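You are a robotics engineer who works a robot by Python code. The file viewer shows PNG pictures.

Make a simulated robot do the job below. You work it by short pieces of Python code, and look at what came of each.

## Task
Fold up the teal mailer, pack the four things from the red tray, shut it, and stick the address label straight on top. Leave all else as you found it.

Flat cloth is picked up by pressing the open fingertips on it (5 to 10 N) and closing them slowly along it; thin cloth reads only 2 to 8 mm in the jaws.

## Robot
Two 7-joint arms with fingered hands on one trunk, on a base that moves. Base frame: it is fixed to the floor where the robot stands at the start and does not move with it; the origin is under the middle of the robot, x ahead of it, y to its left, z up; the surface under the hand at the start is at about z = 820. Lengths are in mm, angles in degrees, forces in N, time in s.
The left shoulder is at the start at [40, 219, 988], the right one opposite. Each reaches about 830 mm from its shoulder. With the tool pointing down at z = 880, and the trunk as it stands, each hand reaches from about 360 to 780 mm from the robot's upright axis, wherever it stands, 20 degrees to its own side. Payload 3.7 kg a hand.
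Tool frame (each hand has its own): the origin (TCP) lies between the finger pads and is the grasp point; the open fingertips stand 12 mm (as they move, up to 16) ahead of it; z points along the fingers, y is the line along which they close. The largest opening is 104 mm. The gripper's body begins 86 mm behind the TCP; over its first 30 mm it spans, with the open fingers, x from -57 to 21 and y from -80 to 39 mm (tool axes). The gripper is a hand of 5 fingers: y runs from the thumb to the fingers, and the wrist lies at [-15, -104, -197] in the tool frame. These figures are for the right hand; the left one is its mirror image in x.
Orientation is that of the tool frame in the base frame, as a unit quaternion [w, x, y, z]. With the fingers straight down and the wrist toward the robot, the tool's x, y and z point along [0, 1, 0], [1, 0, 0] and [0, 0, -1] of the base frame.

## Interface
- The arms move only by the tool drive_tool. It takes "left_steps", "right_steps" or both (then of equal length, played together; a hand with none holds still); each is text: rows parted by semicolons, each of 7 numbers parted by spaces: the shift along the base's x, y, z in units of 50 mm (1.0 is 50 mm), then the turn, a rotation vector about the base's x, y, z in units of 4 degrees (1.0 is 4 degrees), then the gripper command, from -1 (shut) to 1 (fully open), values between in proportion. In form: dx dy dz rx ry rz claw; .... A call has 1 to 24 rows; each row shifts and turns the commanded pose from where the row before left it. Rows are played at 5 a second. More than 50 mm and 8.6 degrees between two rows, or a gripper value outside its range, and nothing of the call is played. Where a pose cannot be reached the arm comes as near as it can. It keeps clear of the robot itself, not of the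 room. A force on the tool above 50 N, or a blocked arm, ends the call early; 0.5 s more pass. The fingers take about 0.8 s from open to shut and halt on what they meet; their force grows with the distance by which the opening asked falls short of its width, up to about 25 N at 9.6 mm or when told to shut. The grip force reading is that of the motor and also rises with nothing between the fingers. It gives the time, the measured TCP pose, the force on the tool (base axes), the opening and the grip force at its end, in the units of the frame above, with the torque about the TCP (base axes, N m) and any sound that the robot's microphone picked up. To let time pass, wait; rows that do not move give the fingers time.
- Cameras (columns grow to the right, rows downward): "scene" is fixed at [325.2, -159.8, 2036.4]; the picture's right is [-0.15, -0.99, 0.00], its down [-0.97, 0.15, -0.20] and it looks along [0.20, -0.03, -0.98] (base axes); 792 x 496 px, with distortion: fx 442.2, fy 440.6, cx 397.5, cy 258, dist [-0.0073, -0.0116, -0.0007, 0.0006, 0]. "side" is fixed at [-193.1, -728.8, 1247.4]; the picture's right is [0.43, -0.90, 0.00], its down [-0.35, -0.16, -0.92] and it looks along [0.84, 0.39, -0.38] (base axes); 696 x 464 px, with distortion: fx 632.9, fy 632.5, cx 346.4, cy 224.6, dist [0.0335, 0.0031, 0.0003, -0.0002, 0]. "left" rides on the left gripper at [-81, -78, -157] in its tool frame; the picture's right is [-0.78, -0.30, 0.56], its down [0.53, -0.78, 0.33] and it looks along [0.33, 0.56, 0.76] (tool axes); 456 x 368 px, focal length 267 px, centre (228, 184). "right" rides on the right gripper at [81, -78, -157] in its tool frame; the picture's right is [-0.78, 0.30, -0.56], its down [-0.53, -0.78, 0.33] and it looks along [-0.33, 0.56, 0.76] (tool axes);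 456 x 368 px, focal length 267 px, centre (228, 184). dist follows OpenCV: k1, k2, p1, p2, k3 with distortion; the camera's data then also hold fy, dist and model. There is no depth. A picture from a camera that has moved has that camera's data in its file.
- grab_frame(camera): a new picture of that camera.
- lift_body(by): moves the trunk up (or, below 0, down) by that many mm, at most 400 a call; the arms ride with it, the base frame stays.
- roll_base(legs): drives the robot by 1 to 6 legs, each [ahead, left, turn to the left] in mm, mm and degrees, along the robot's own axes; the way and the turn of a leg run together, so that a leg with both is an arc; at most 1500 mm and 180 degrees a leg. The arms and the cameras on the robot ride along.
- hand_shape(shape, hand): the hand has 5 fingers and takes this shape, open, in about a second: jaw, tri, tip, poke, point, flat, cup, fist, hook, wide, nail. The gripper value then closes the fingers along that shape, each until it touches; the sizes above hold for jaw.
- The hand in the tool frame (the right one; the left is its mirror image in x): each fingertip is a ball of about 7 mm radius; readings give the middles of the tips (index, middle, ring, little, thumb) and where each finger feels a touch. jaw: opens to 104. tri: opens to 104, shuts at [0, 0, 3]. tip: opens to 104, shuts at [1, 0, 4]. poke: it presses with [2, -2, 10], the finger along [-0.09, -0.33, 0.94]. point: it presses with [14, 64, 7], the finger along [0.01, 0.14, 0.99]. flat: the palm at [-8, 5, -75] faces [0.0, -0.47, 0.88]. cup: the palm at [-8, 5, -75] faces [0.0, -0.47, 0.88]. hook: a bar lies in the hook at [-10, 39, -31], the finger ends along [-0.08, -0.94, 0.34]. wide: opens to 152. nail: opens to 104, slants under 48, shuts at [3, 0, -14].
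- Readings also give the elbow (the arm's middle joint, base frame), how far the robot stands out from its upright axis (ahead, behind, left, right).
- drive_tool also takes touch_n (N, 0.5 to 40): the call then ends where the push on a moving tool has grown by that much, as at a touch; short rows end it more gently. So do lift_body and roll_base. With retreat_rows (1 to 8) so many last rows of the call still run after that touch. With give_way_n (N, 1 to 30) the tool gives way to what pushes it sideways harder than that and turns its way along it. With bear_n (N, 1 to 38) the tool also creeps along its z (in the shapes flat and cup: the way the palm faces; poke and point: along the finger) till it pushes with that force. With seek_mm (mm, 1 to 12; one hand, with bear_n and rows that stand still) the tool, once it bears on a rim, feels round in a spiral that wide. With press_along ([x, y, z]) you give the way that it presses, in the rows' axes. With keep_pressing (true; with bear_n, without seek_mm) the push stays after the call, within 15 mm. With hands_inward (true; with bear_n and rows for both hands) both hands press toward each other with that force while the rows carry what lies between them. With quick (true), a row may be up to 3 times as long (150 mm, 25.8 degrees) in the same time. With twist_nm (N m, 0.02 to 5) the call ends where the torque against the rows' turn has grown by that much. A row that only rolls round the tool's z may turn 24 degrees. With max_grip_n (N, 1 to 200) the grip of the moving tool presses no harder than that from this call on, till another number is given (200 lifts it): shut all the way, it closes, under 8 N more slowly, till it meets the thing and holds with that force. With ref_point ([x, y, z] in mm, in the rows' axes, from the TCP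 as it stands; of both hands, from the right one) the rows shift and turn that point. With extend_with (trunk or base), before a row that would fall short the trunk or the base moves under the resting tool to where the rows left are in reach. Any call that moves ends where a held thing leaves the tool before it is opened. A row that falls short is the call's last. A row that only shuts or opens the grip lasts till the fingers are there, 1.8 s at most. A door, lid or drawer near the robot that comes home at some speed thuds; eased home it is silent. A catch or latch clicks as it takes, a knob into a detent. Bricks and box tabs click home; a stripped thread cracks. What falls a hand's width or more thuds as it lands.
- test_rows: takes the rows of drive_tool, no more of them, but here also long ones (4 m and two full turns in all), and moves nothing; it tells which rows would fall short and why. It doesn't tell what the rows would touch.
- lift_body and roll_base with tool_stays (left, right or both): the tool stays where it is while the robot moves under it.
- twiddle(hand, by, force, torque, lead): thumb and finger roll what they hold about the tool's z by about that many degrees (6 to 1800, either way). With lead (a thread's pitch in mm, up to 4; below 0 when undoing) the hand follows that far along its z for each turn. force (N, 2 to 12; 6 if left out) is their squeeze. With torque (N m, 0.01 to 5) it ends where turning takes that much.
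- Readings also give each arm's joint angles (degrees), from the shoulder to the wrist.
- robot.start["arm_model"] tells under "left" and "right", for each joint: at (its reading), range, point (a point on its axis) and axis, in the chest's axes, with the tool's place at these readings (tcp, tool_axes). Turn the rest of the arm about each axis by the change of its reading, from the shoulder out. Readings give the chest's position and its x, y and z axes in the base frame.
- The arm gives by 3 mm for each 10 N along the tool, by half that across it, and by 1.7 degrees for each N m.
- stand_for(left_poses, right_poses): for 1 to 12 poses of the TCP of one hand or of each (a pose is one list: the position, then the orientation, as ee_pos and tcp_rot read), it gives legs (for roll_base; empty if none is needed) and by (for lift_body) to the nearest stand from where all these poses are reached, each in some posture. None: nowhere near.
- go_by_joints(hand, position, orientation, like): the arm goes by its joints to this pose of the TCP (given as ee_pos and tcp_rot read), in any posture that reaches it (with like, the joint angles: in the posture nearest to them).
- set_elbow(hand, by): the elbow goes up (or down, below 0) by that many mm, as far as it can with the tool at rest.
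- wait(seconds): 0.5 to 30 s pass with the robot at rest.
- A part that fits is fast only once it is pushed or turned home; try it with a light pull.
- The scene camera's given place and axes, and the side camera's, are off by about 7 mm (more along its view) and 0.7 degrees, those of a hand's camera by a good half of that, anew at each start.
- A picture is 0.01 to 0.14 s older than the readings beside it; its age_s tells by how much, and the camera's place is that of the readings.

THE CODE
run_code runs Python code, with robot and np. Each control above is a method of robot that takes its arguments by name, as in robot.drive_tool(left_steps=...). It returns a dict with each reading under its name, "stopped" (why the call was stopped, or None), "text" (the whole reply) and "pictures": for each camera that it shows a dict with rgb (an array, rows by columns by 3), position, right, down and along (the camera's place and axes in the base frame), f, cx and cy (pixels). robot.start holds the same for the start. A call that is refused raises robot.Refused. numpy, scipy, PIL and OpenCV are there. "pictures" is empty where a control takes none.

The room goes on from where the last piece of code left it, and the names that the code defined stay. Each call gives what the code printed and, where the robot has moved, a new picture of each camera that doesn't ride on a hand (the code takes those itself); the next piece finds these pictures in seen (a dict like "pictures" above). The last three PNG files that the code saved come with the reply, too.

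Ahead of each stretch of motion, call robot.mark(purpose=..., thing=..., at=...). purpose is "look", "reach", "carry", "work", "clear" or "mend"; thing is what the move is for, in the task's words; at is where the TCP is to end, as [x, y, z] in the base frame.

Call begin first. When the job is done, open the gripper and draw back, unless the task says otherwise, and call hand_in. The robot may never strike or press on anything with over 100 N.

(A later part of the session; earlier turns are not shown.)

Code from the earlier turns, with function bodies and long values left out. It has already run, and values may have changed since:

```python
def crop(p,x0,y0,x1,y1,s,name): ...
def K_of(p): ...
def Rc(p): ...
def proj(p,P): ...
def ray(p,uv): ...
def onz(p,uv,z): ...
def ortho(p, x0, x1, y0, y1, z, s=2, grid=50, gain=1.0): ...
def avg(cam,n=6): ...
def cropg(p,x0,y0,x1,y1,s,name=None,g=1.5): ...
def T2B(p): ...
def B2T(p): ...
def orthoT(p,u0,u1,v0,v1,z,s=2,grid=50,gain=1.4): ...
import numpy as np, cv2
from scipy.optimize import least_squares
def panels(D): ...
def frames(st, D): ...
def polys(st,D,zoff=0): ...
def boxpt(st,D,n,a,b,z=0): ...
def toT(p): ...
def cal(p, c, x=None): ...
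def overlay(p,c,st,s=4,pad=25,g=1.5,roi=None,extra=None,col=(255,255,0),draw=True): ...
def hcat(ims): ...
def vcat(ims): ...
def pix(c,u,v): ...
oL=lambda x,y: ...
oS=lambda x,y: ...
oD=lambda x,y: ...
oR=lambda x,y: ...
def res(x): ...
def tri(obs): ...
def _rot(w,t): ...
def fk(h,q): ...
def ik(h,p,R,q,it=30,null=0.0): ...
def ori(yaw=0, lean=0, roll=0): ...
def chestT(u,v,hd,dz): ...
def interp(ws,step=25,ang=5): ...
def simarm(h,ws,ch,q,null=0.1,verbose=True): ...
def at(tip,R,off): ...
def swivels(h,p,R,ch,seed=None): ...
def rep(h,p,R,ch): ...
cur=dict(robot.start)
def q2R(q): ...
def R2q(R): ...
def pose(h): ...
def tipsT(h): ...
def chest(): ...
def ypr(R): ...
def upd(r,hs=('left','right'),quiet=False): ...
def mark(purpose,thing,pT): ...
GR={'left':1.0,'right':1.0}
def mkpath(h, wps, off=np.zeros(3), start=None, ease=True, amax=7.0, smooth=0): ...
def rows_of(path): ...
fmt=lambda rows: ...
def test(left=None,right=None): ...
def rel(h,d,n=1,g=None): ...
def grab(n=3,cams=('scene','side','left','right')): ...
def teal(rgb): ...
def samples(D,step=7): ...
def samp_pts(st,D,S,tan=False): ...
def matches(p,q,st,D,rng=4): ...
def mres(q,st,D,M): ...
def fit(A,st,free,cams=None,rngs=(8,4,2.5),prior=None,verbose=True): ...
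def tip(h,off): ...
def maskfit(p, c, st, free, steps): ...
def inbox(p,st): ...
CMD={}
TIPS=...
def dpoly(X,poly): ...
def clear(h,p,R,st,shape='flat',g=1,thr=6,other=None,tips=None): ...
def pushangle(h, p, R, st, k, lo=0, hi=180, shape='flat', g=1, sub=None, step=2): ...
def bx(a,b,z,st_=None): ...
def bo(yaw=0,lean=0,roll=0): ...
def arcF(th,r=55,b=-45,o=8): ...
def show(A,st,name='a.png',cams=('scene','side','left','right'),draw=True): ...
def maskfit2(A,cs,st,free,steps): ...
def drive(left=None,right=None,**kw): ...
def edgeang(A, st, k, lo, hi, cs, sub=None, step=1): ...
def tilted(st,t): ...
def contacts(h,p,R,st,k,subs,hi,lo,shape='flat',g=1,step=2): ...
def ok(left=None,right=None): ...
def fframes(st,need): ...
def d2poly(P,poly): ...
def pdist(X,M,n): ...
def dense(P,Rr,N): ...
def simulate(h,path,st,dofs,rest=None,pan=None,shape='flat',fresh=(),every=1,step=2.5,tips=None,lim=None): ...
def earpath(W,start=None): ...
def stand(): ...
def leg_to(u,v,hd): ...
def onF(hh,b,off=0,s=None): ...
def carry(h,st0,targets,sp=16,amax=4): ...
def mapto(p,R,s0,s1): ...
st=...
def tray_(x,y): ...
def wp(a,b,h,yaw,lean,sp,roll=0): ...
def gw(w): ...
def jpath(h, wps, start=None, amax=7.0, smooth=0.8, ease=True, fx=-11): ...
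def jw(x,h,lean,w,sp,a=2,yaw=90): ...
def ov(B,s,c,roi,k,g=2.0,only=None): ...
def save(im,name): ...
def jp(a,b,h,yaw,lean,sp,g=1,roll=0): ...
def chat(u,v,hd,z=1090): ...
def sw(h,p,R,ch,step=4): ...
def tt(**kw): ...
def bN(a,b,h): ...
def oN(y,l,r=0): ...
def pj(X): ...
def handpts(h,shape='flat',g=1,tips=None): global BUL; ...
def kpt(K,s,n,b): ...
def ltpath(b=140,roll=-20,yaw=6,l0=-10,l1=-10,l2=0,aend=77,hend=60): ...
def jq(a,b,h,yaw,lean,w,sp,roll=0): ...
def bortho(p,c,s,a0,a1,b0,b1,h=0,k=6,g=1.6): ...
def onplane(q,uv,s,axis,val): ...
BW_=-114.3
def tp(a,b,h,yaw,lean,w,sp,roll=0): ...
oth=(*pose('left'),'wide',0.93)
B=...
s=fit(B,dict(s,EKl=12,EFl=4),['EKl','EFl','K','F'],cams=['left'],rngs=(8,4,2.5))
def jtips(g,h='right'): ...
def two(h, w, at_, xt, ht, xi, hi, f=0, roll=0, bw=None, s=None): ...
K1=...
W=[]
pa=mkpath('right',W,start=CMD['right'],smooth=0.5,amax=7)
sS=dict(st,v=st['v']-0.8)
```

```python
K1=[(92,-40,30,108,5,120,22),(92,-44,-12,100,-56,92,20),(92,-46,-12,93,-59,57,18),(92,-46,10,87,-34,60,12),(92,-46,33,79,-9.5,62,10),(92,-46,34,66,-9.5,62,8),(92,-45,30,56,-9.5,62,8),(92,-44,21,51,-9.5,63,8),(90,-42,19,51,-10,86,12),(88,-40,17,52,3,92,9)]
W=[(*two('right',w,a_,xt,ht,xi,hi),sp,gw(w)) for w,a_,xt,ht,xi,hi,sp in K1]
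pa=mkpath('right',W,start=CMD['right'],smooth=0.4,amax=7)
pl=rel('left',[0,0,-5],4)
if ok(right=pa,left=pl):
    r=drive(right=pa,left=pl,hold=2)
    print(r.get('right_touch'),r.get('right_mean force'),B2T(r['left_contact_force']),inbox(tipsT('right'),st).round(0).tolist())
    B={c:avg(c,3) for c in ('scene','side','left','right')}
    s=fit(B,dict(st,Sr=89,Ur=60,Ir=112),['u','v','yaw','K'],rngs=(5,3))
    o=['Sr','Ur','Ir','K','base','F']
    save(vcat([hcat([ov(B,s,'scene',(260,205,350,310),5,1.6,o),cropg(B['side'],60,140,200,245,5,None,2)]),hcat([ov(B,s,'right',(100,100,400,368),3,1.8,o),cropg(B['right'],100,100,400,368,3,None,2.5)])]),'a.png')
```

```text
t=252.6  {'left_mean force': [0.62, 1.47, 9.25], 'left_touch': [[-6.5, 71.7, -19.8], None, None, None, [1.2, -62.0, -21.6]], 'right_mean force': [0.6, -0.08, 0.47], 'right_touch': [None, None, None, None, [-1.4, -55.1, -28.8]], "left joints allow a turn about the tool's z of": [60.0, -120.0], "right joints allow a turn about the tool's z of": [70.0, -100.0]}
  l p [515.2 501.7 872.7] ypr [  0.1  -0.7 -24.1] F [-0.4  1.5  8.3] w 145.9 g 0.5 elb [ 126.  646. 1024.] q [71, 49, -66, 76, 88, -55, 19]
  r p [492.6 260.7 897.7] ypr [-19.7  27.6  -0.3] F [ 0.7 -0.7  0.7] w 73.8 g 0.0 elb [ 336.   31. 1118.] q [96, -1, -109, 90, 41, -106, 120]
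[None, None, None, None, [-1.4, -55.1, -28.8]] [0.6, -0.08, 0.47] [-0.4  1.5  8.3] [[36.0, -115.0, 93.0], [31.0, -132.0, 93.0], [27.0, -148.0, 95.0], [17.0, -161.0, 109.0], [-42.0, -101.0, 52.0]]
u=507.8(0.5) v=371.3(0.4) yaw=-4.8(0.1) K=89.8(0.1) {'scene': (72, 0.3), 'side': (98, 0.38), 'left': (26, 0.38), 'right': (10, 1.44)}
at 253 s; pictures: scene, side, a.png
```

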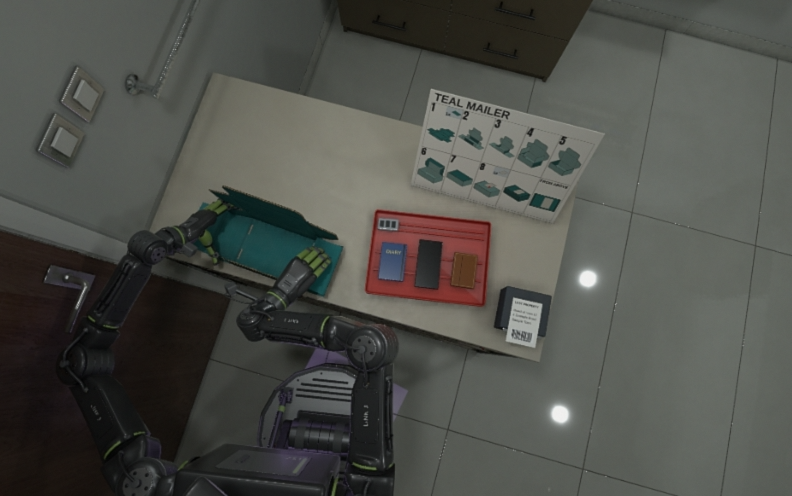

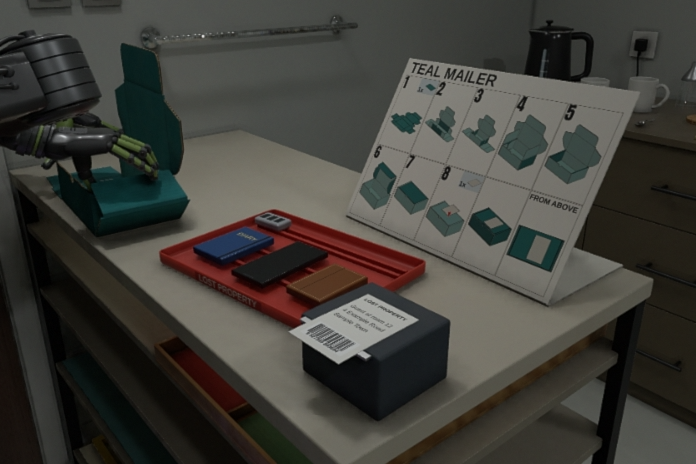

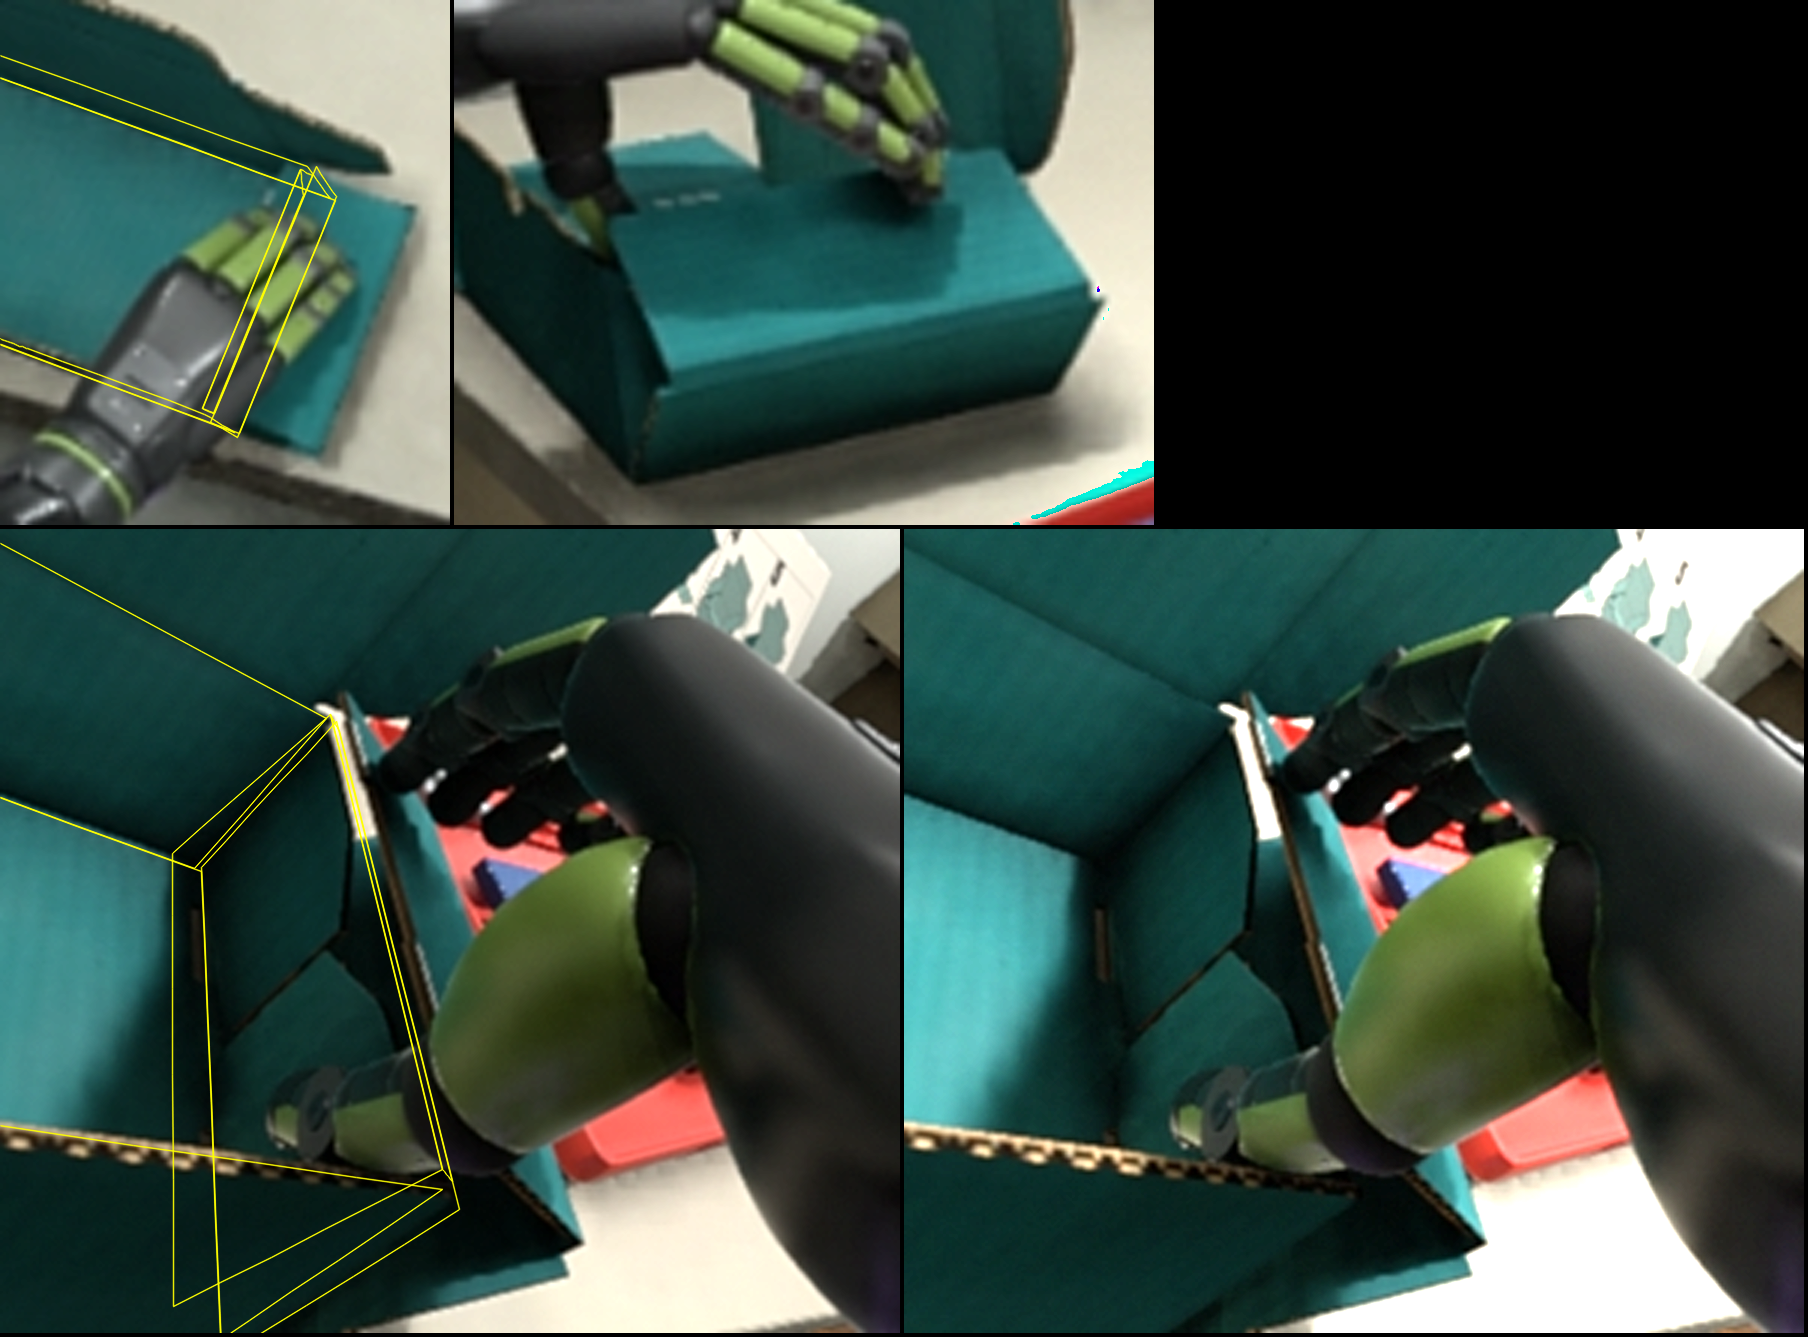

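```python
CMD['right']=None
K1=[(88,-40,36,60,20,98,14),(90,-42,38,106,8,120,20),(92,-44,-16,108,-62,96,20),(92,-46,-20,96,-66,62,16),(92,-46,-14,93,-58,47,10)]
W=[(*two('right',w,a_,xt,ht,xi,hi),sp,gw(w)) for w,a_,xt,ht,xi,hi,sp in K1]
pa=mkpath('right',W,smooth=0.4,amax=7)
print(len(pa),ypr(pa[-1][1]),[(i,c) for i,c in enumerate(clear('right',a[0],a[1],st,'jaw',a[2],5,other=oth) for a in pa) if c])
if ok(right=pa):
    mark('mend','teal mailer: right side wall, raise it again',pa[-1][0])
    r=drive(right=pa,hold=1)
    print(r.get('right_touch'),B2T(r['left_contact_force']),inbox(tipsT('right'),st).round(0).tolist())
    B={c:avg(c,3) for c in ('scene','side','left','right')}
    s=fit(B,dict(st,Sr=46),['Sr','Ur','Ir'],cams=['scene','side'],rngs=(8,4,2.5),prior={'Ur':10,'Ir':10})
    o=['Sr','Ur','Ir']
    save(hcat([ov(B,s,'scene',(280,215,370,320),5,1.6,o),ov(B,s,'side',(80,140,220,245),5,2,o),cropg(B['right'],100,100,400,368,2,None,2)]),'a.png')
```

```text
13 [-42.8 -29.4  -0. ] [(0, {'EFr': 'thumb0:3', 'Ir': 'idx0:-4'}), (1, {'Ir': 'idx0:-5'}), (2, {'Ir': 'idx0:-7'}), (3, {'Ir': 'idx0:0', 'other': 'cam-cam:38'}), (4, {'other': 'cam-cam:35'}), (6, {'Ir': 'thumb0:1'}), (11, {'Ir': 'thumb0:4'}), (12, {'T': 'cam:0', 'Ir': 'thumb0:2'})]
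t=255.8  {'left_touch': [[-8.0, 72.3, -23.5], None, None, None, [0.0, -56.1, -25.4]], 'right_touch': [[10.0, 49.2, 11.4], None, None, None, None], "right joints allow a turn about the tool's z of": [50.0, -170.0]}
  r p [482.7 219.3 893.5] ypr [-42.9 -29.1   0.5] F [ 0.  -0.5  1. ] w 76.3 g 0.0 elb [ 347.  -59. 1100.] q [92, 17, -87, 75, 83, -96, 111]
[[10.0, 49.2, 11.4], None, None, None, None] [0.3 0.6 3.1] [[22.0, -170.0, 47.0], [12.0, -184.0, 46.0], [3.0, -198.0, 48.0], [0.0, -215.0, 61.0], [-44.0, -127.0, 92.0]]
Sr=44.7(2.6) Ur=26.4(8.8) Ir=70.7(8.0) {'scene': (83, 0.74), 'side': (36, 0.58)}
at 256 s; pictures: scene, side, a.png
```

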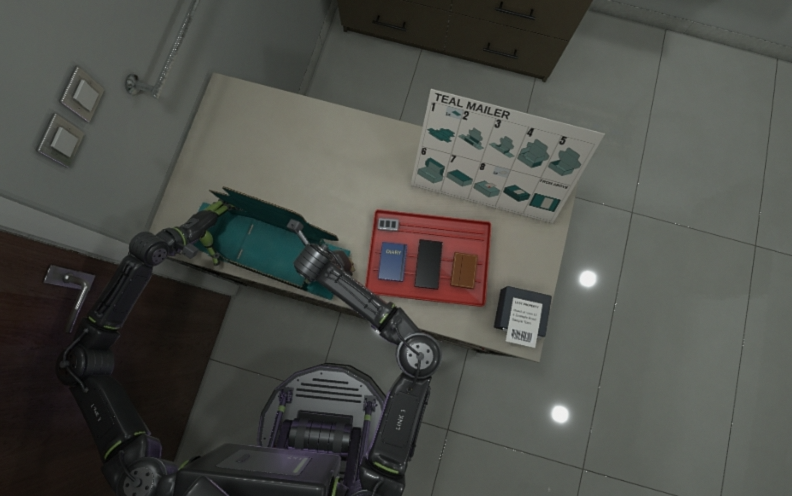

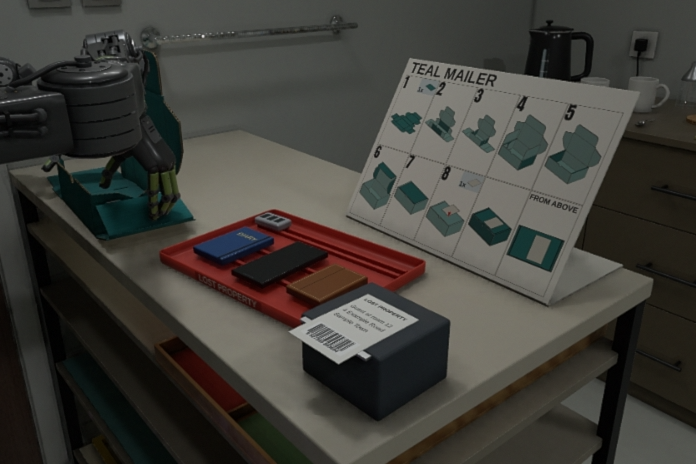

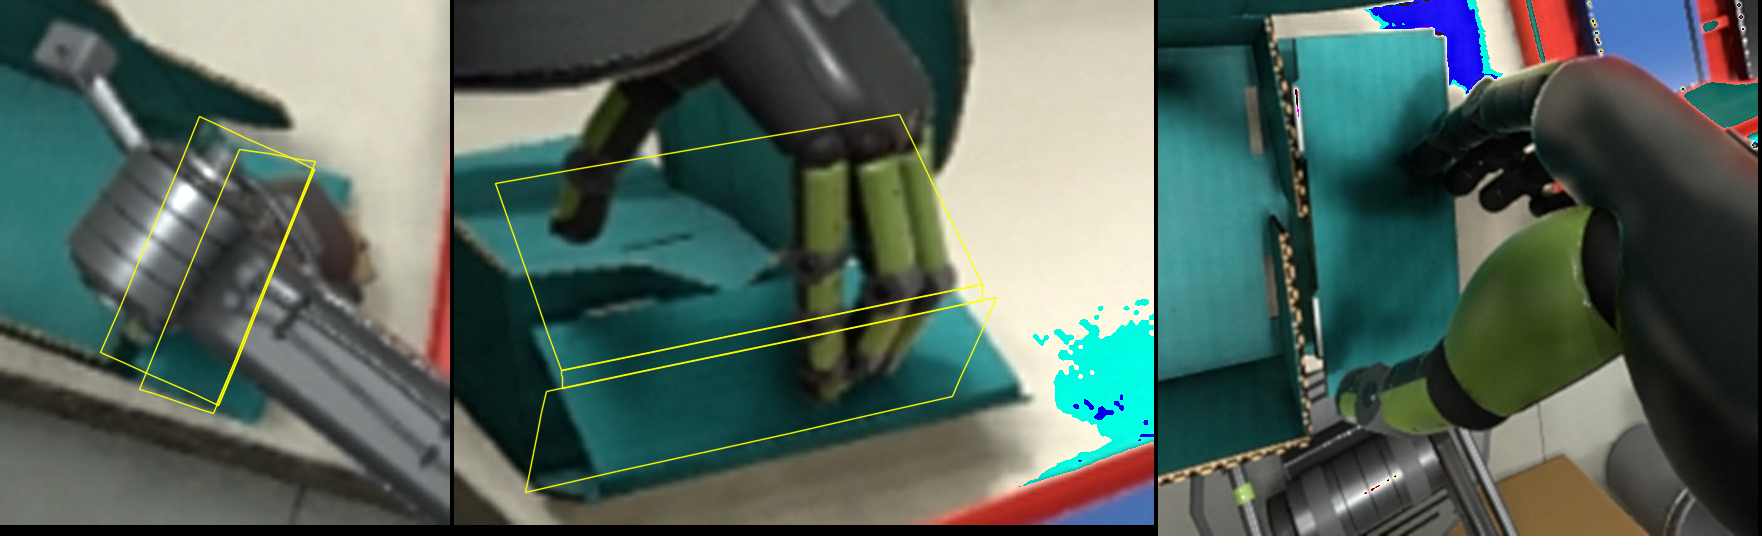

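```python
s=fit(B,dict(st,Sr=20,Ur=45,Ir=88,EKl=14),['u','v','yaw','K','Sr','Ur','Ir'],rngs=(8,4,2.5),prior={'Ur':10,'Ir':10})
s=fit(B,s,['EKl','EFl','K','F'],cams=['left'],rngs=(8,4,2.5))
print(cur['left_gripper_width'],pose('left')[0],inbox(tipsT('left'),s).round(0).tolist(),GR)
show(B,s,'a.png')
```

```text
u=508.0(0.3) v=369.4(0.3) yaw=-4.7(0.1) K=90.5(0.1) Sr=18.2(0.6) Ur=41.6(4.7) Ir=97.9(5.1) {'scene': (121, 0.33), 'side': (52, 0.46), 'left': (22, 0.64), 'right': (50, 0.49)}
EKl=9.6(3.3) EFl=4.0(10.0) K=90.7(0.2) F=90.5(10.0) {'left': (22, 0.46)}
145.9 [516.8 501.8 868.9] [[78.0, 139.0, 60.0], [77.0, 153.0, 51.0], [72.0, 169.0, 46.0], [65.0, 190.0, 56.0], [-84.0, 131.0, 60.0]] {'left': 0.93, 'right': 0.48076923076923084}
at 256 s; pictures: a.png
```

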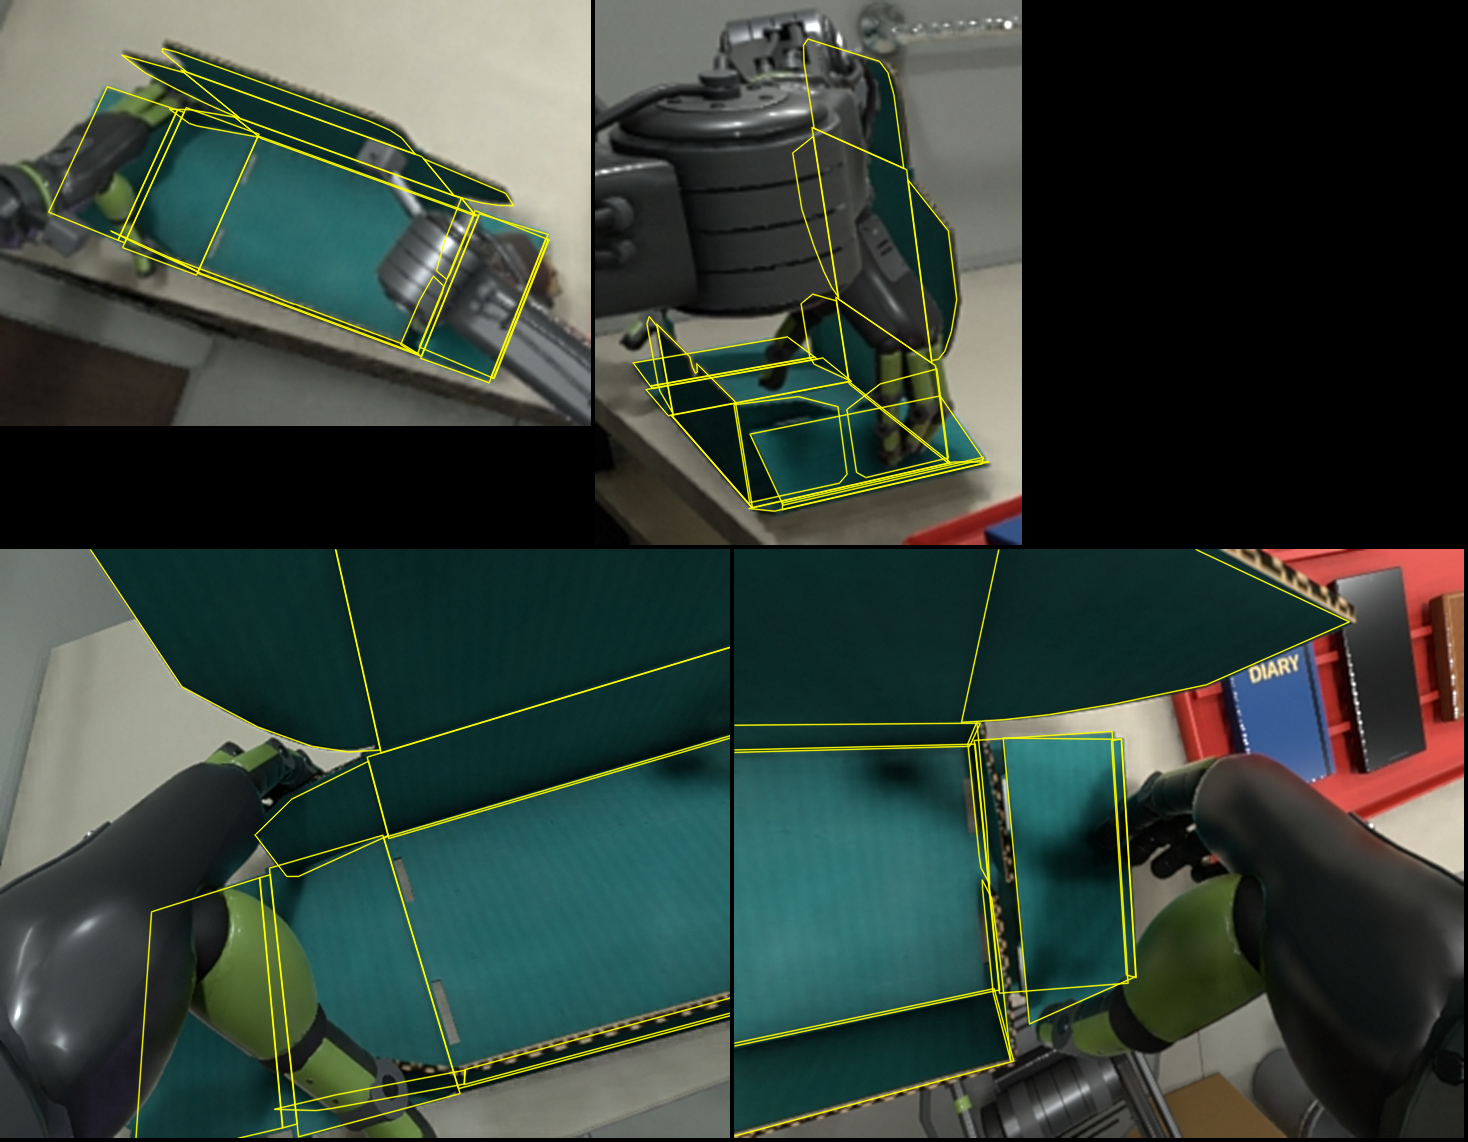

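```python
st.update(u=507.8,v=369.8,yaw=-4.8,K=90.5,EKl=10,EFl=10,Sr=40,Ur=29,Ir=75)
K1=[(92,-46,-30,92,-74,49,10),(92,-46,-50,82,-90,44,10),(92,-46,-50,76,-88,40,8)]
W=[(*two('right',w,a_,xt,ht,xi,hi),sp,gw(w)) for w,a_,xt,ht,xi,hi,sp in K1]
pa=mkpath('right',W,smooth=0.3,amax=7)
print(len(pa),ypr(pa[-1][1]),[(i,c) for i,c in enumerate(clear('right',a[0],a[1],st,'jaw',a[2],5,other=oth) for a in pa) if c])
T_=pa[-1][0]+jtips(gw(92))@pa[-1][1].T; print(T_.round(0).tolist())
if T_[:,2].min()>852 and ok(right=pa):
    r=drive(right=pa,hold=2)
    print(r.get('right_touch'),B2T(r['left_contact_force']),inbox(tipsT('right'),st).round(0).tolist())
    B={c:avg(c,3) for c in ('scene','side','left','right')}
    s=fit(B,dict(st,Sr=40),['Sr','Ur','Ir'],cams=['scene','side','right'],rngs=(10,5,2.5),prior={'Ur':10,'Ir':10})
    o=['Sr','Ur','Ir']
    save(hcat([ov(B,s,'scene',(280,215,370,320),5,1.6,o),ov(B,s,'side',(80,140,220,245),5,2,o),ov(B,s,'right',(60,60,360,368),1.8,2,o)]),'a.png')
```

```text
7 [-35.4 -22.4  -0. ] [(0, {'T': 'cam:-3', 'Sr': 'idx0:-7', 'Ur': 'idx0:-6', 'Ir': 'idx1:-6'}), (1, {'T': 'cam:-2', 'Sr': 'idx0:-4', 'Ur': 'idx0:-4', 'Ir': 'idx1:-3'}), (2, {'T': 'cam:1', 'Sr': 'idx0:5', 'Ur': 'idx0:4', 'Ir': 'thumb0:3'}), (6, {'Ir': 'thumb0:4'})]
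[[521.0, 166.0, 862.0], [511.0, 152.0, 861.0], [503.0, 137.0, 865.0], [498.0, 122.0, 881.0], [448.0, 210.0, 898.0]]
t=257.9  {'left_mean force': [-0.56, 0.6, 3.16], 'left_touch': [[-7.1, 72.9, -23.5], None, None, None, [0.7, -57.2, -24.7]], 'right_mean force': [1.0, 0.97, 3.47], 'right_touch': [None, None, None, None, [2.4, -45.7, 8.1]], "right joints allow a turn about the tool's z of": [60.0, -170.0]}
  r p [484.1 183.4 883.2] ypr [-35.3 -22.7  -0.1] F [-0.7  1.8  4.4] w 74.6 g 0.0 elb [ 344.  -89. 1101.] q [92, 21, -90, 83, 78, -95, 106]
[None, None, None, None, [2.4, -45.7, 8.1]] [-1.3 -0.3  3.7] [[29.0, -203.0, 41.0], [21.0, -218.0, 40.0], [14.0, -233.0, 43.0], [13.0, -249.0, 57.0], [-46.0, -164.0, 78.0]]
Sr=32.2(1.8) Ur=30.0(7.8) Ir=86.5(26.7) {'scene': (113, 0.26), 'side': (54, 0.55), 'right': (43, 0.23)}
at 258 s; pictures: scene, side, a.png
```

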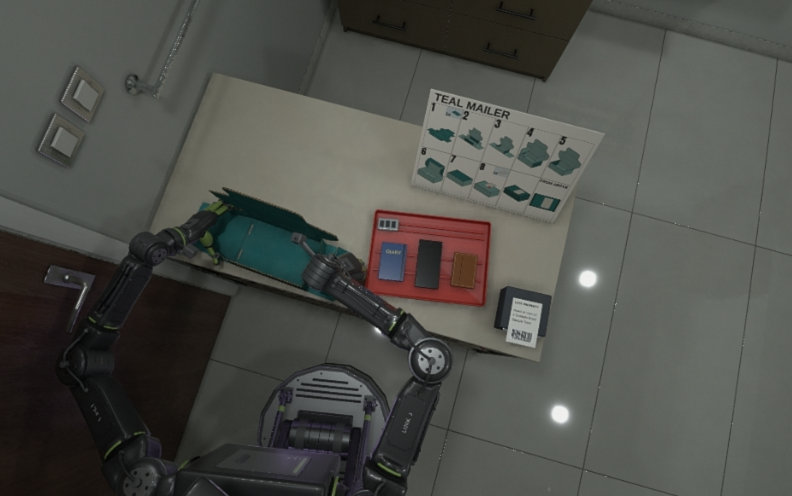

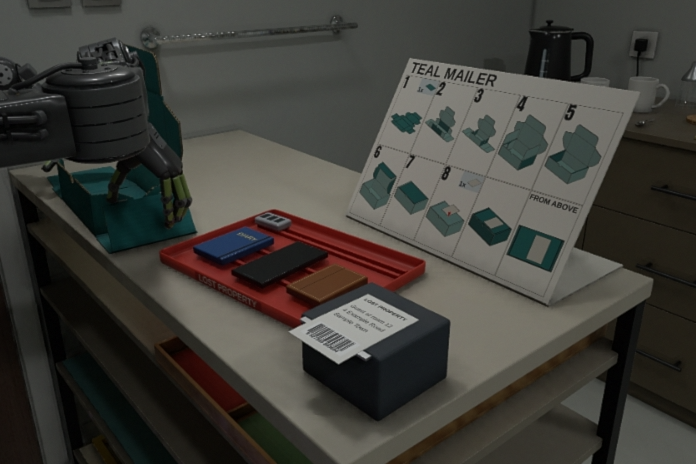

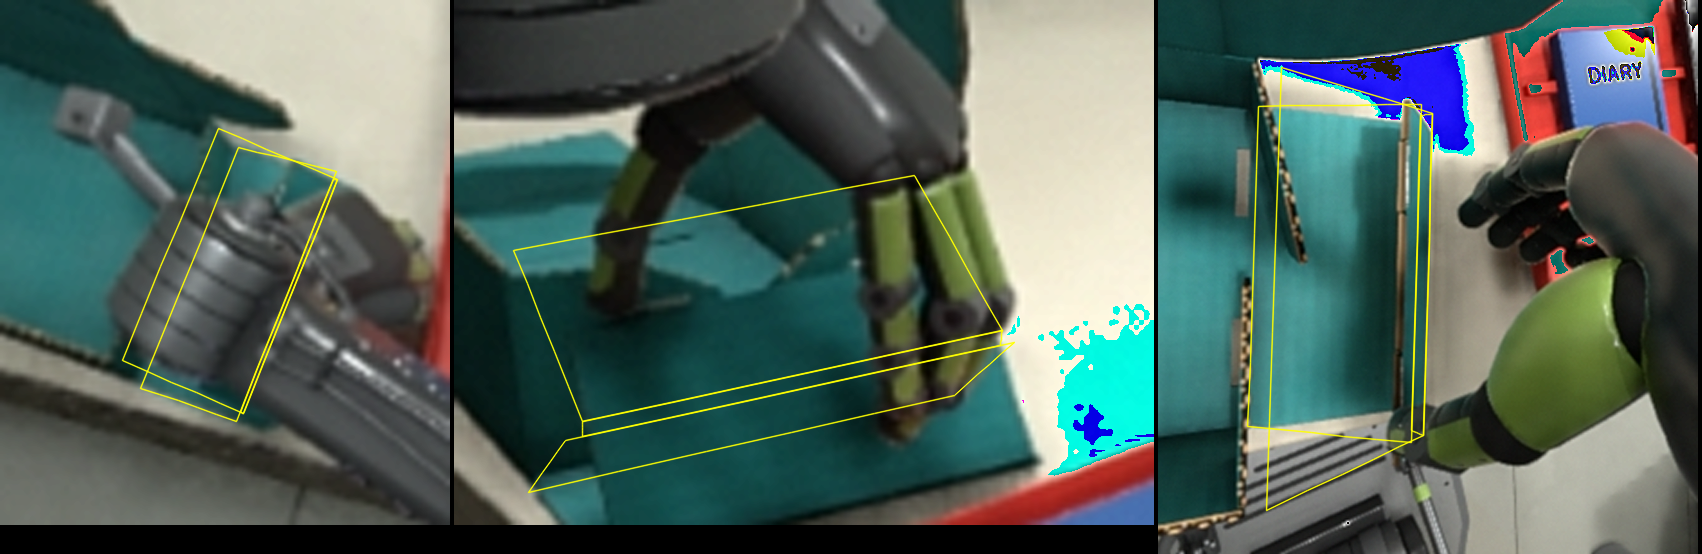

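```python
K1=[(92,-46,-50,112,-89,74,14),(92,-46,-76,104,-92,80,16),(92,-46,-90,66,-90,62,16)]
W=[(*two('right',w,a_,xt,ht,xi,hi),sp,gw(w)) for w,a_,xt,ht,xi,hi,sp in K1]
pa=mkpath('right',W,smooth=0.4,amax=7)
s_=dict(st,Sr=25,Ur=29,Ir=75)
print(len(pa),ypr(pa[-1][1]),[(i,c) for i,c in enumerate(clear('right',a[0],a[1],s_,'jaw',a[2],5,other=oth) for a in pa) if c])
if ok(right=pa):
    r=drive(right=pa,hold=2)
    print(r.get('right_touch'),B2T(r['left_contact_force']),inbox(tipsT('right'),st).round(0).tolist())
    B={c:avg(c,3) for c in ('scene','side','left','right')}
    for S_ in (10,20,30,40):
        s=fit(B,dict(st,Sr=S_,EKr=78),['Sr','Ur','Ir','K'],cams=['scene','side','right'],rngs=(8,4,2.5),prior={'Ur':10,'Ir':10})
    save(hcat([cropg(B['scene'],280,215,370,320,5,None,1.6),cropg(B['side'],80,140,220,245,5,None,2),cropg(B['right'],40,60,380,368,1.8,None,1.8)]),'a.png')
```

```text
10 [-8.5 -1.9  0. ] [(0, {'Ir': 'thumb0:2'})]
t=260.3  {'left_mean force': [-0.23, 0.71, 3.77], 'left_touch': [[-6.6, 71.5, -22.5], None, None, None, [-0.2, -56.9, -23.7]], 'right_mean force': [-0.61, -0.07, -0.1], "right joints allow a turn about the tool's z of": [120.0, -170.0]}
  r p [490.5 163.4 885.7] ypr [-8.7 -1.7 -0.3] F [-0.5  0.4  0.6] w 77.1 g 0.1 elb [ 336. -126. 1113.] q [94, 28, -96, 102, 58, -88, 95]
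None [-0.1  0.3  3.2] [[45.0, -204.0, 59.0], [44.0, -221.0, 59.0], [44.0, -238.0, 61.0], [44.0, -252.0, 77.0], [-45.0, -204.0, 62.0]]
Sr=8.6(0.7) Ur=76.9(5.7) Ir=22.3(6.4) K=90.0(0.1) {'scene': (89, 0.38), 'side': (71, 0.68), 'right': (33, 1.16)}
Sr=8.4(0.6) Ur=26.9(6.6) Ir=75.0(6.8) K=90.0(0.1) {'scene': (88, 0.35), 'side': (71, 0.63), 'right': (28, 1.27)}
Sr=33.5(1.7) Ur=35.7(9.0) Ir=78.6(13.1) K=90.0(0.1) {'scene': (82, 0.37), 'side': (60, 0.62), 'right': (23, 1.48)}
Sr=33.5(1.7) Ur=35.7(9.1) Ir=79.2(14.2) K=90.0(0.1) {'scene': (81, 0.36), 'side': (60, 0.62), 'right': (23, 1.34)}
at 260 s; pictures: scene, side, a.png
```

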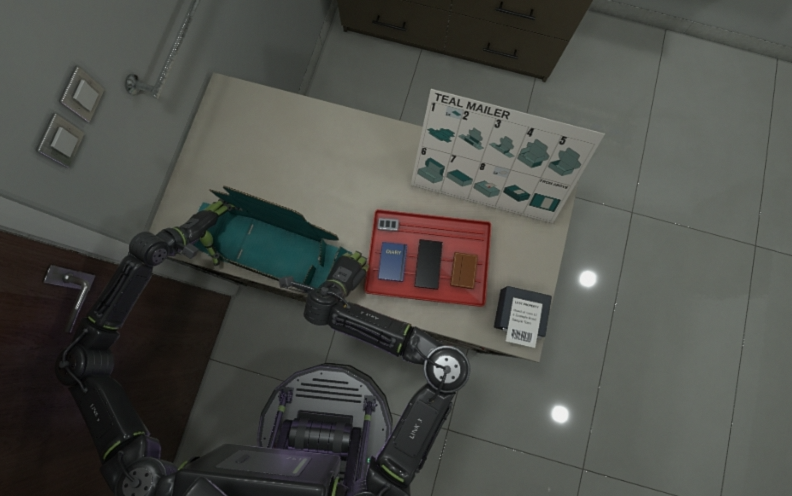

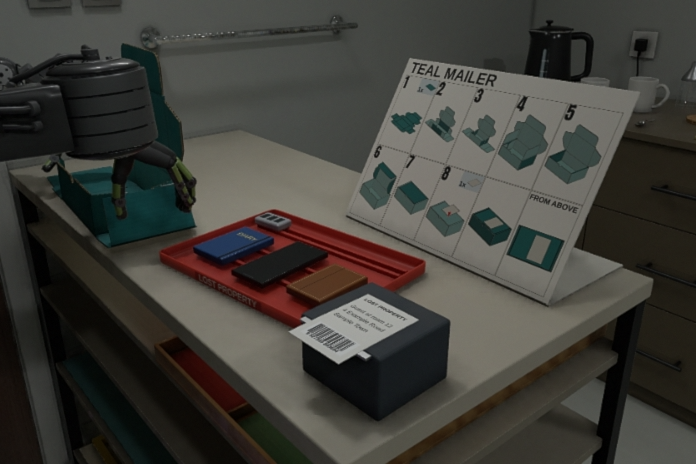

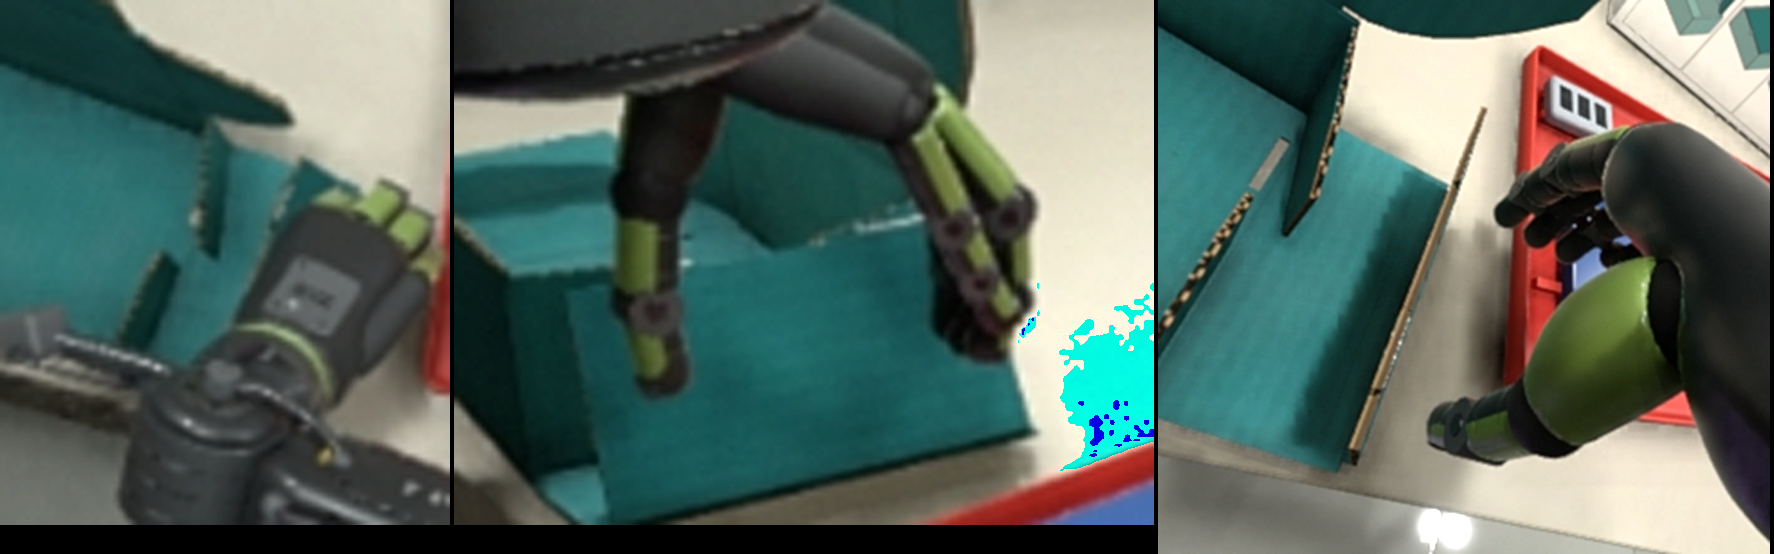

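```python
st.update(Sr=8.5,Ur=27,Ir=75,EKr=73,EFr=87,K=90)
s=fit(B,st,['EKr','EFr','Sr','Ir'],cams=['scene','right'],rngs=(8,4,2.5))
save(ov(B,s,'right',(40,60,380,368),2.6,1.8,['Sr','Ur','Ir','EKr','EFr']),'a.png')
def th(h,w,a,x,hh,yaw,lean,sp,roll=0,s=None):
    s=s or st; R=ori(yaw+s['yaw'],lean,roll); sg=1 if h=='right' else -1
    return (bx(a,sg*(BW_+x),hh,s)-R@jtips(gw(w),h)[4],R,sp,gw(w))
W=[th('right',85,-25,-78,104,-20,8,20),th('right',74,10,-38,110,-42,15,18),th('right',72,13,-31,88,-45,15,12),th('right',72,13,-31,54,-45,15,12),th('right',72,12,-2,52,-47,16,9)]
pa=mkpath('right',W,smooth=0.3,amax=7)
print(len(pa),tt(right=pa))
for i,a in enumerate(pa): print(i,inbox(a[0]+jtips(a[2])[[4,0]]@a[1].T,st).round(0).tolist(),clear('right',a[0],a[1],s,'jaw',a[2],9,other=oth))
```

```text
EKr=71.5(0.8) EFr=87.0(10.0) Sr=8.1(0.8) Ir=75.5(2.7) {'scene': (88, 0.38), 'right': (29, 1.2)}
16 every row is in reach
0 [[-46.0, -204.0, 63.0], [46.0, -204.0, 59.0]] {}
1 [[-43.0, -202.0, 70.0], [48.0, -206.0, 69.0]] {}
2 [[-35.0, -197.0, 86.0], [52.0, -211.0, 90.0]] {}
3 [[-27.0, -193.0, 101.0], [56.0, -215.0, 110.0]] {}
4 [[-17.0, -182.0, 105.0], [59.0, -211.0, 118.0]] {}
5 [[-6.0, -170.0, 107.0], [63.0, -206.0, 122.0]] {}
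6 [[4.0, -158.0, 109.0], [66.0, -199.0, 126.0]] {}
7 [[11.0, -151.0, 105.0], [67.0, -195.0, 123.0]] {}
8 [[12.0, -147.0, 93.0], [67.0, -192.0, 111.0]] {'Wr': 'idx4:8'}
9 [[13.0, -145.0, 82.0], [67.0, -190.0, 99.0]] {'Wr': 'idx4:7'}
10 [[13.0, -145.0, 70.0], [67.0, -190.0, 87.0]] {'Wr': 'idx5:8'}
11 [[13.0, -145.0, 58.0], [67.0, -190.0, 75.0]] {'EKr': 'thumb0:7'}
12 [[13.0, -139.0, 54.0], [66.0, -185.0, 72.0]] {'EKr': 'thumb0:1', 'Wr': 'idx5:9', 'Ir': 'idx0:4'}
13 [[12.0, -130.0, 53.0], [65.0, -176.0, 71.0]] {'EKr': 'thumb0:-7', 'Wr': 'idx4:8', 'Ir': 'idx0:-5'}
14 [[12.0, -121.0, 52.0], [64.0, -167.0, 71.0]] {'EFr': 'thumb1:7', 'EKr': 'thumb0:1', 'Wr': 'idx4:6', 'Ir': 'idx1:-4'}
15 [[12.0, -116.0, 52.0], [64.0, -163.0, 71.0]] {'EFr': 'thumb1:6', 'EKr': 'thumb0:6', 'Wr': 'idx4:6', 'Ir': 'mid0:-6'}
at 260 s; pictures: scene, side, a.png
```

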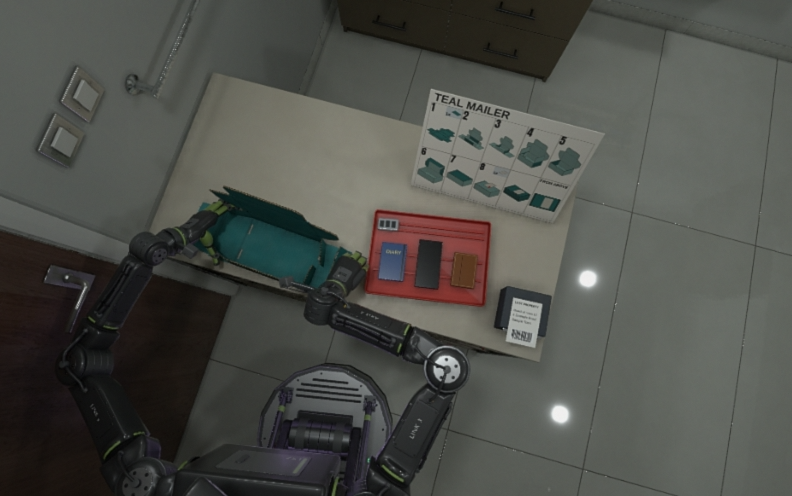

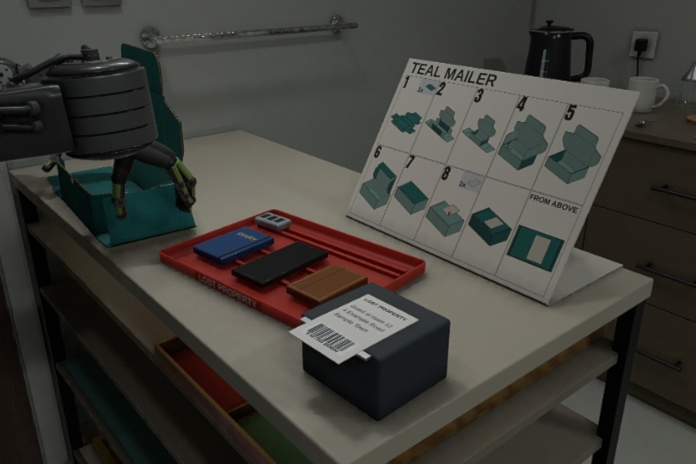

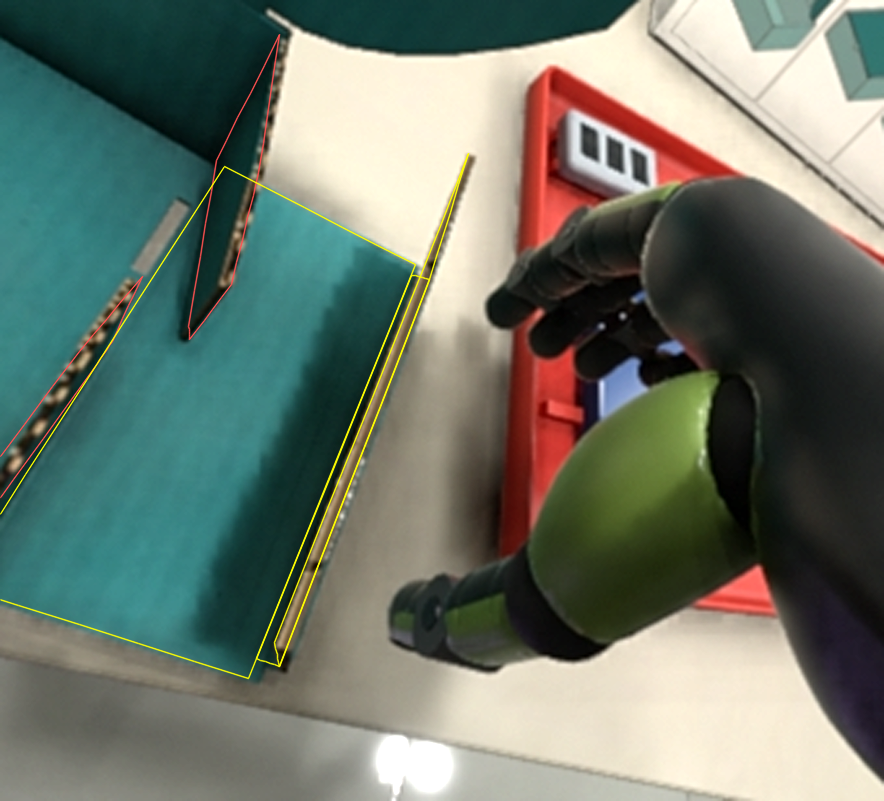

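```python
W[-1]=th('right',72,12,-5,52,-48,16,9)
pa=mkpath('right',W,smooth=0.3,amax=7)
if ok(right=pa):
    mark('mend','teal mailer: push the right back ear in again',pa[-1][0])
    r=drive(right=pa,hold=3)
    print(r.get('right_touch'),B2T(r['left_contact_force']),inbox(tipsT('right'),st).round(0).tolist())
    B={c:avg(c,3) for c in ('scene','side','left','right')}
    for S_ in (15,25,35):
        s=fit(B,dict(st,Sr=S_,EKr=90),['Sr','Ur','Ir','K'],cams=['scene','side','right'],rngs=(8,4,2.5),prior={'Ur':10,'Ir':10})
    save(hcat([cropg(B['scene'],280,215,370,320,5,None,1.6),cropg(B['side'],80,140,220,245,5,None,2),cropg(B['right'],40,60,380,368,1.8,None,1.8)]),'a.png')
```

```text
t=264.1  {'left_mean force': [-0.05, 1.08, 2.96], 'left_touch': [[-5.7, 70.4, -24.3], None, None, None, [-0.5, -56.2, -26.5]], 'right_mean force': [-0.02, -0.63, 0.59], 'right_touch': [[9.2, 30.8, 6.3], None, None, None, [6.4, -43.2, -4.1]], "right joints allow a turn about the tool's z of": [30.0, -190.0]}
  r p [530.9 223.2 888. ] ypr [-52.8  15.8   0.1] F [ 0.3 -0.5  0.8] w 58.1 g 0.0 elb [ 329.   61. 1103.] q [93, -6, -104, 60, 57, -111, 123]
[[9.2, 30.8, 6.3], None, None, None, [6.4, -43.2, -4.1]] [-0.8  1.1  3.1] [[63.0, -166.0, 72.0], [51.0, -177.0, 72.0], [39.0, -189.0, 76.0], [26.0, -197.0, 88.0], [13.0, -119.0, 54.0]]
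Sr=17.5(0.5) Ur=49.3(5.3) Ir=60.5(5.5) K=91.0(0.1) {'scene': (113, 0.23), 'side': (85, 0.47), 'right': (20, 1.26)}
Sr=17.4(0.5) Ur=50.5(5.3) Ir=59.2(5.5) K=91.0(0.1) {'scene': (113, 0.21), 'side': (86, 0.47), 'right': (17, 1.19)}
Sr=17.6(0.5) Ur=48.3(5.4) Ir=61.7(5.8) K=91.0(0.1) {'scene': (113, 0.26), 'side': (86, 0.47), 'right': (17, 1.51)}
at 264 s; pictures: scene, side, a.png
```

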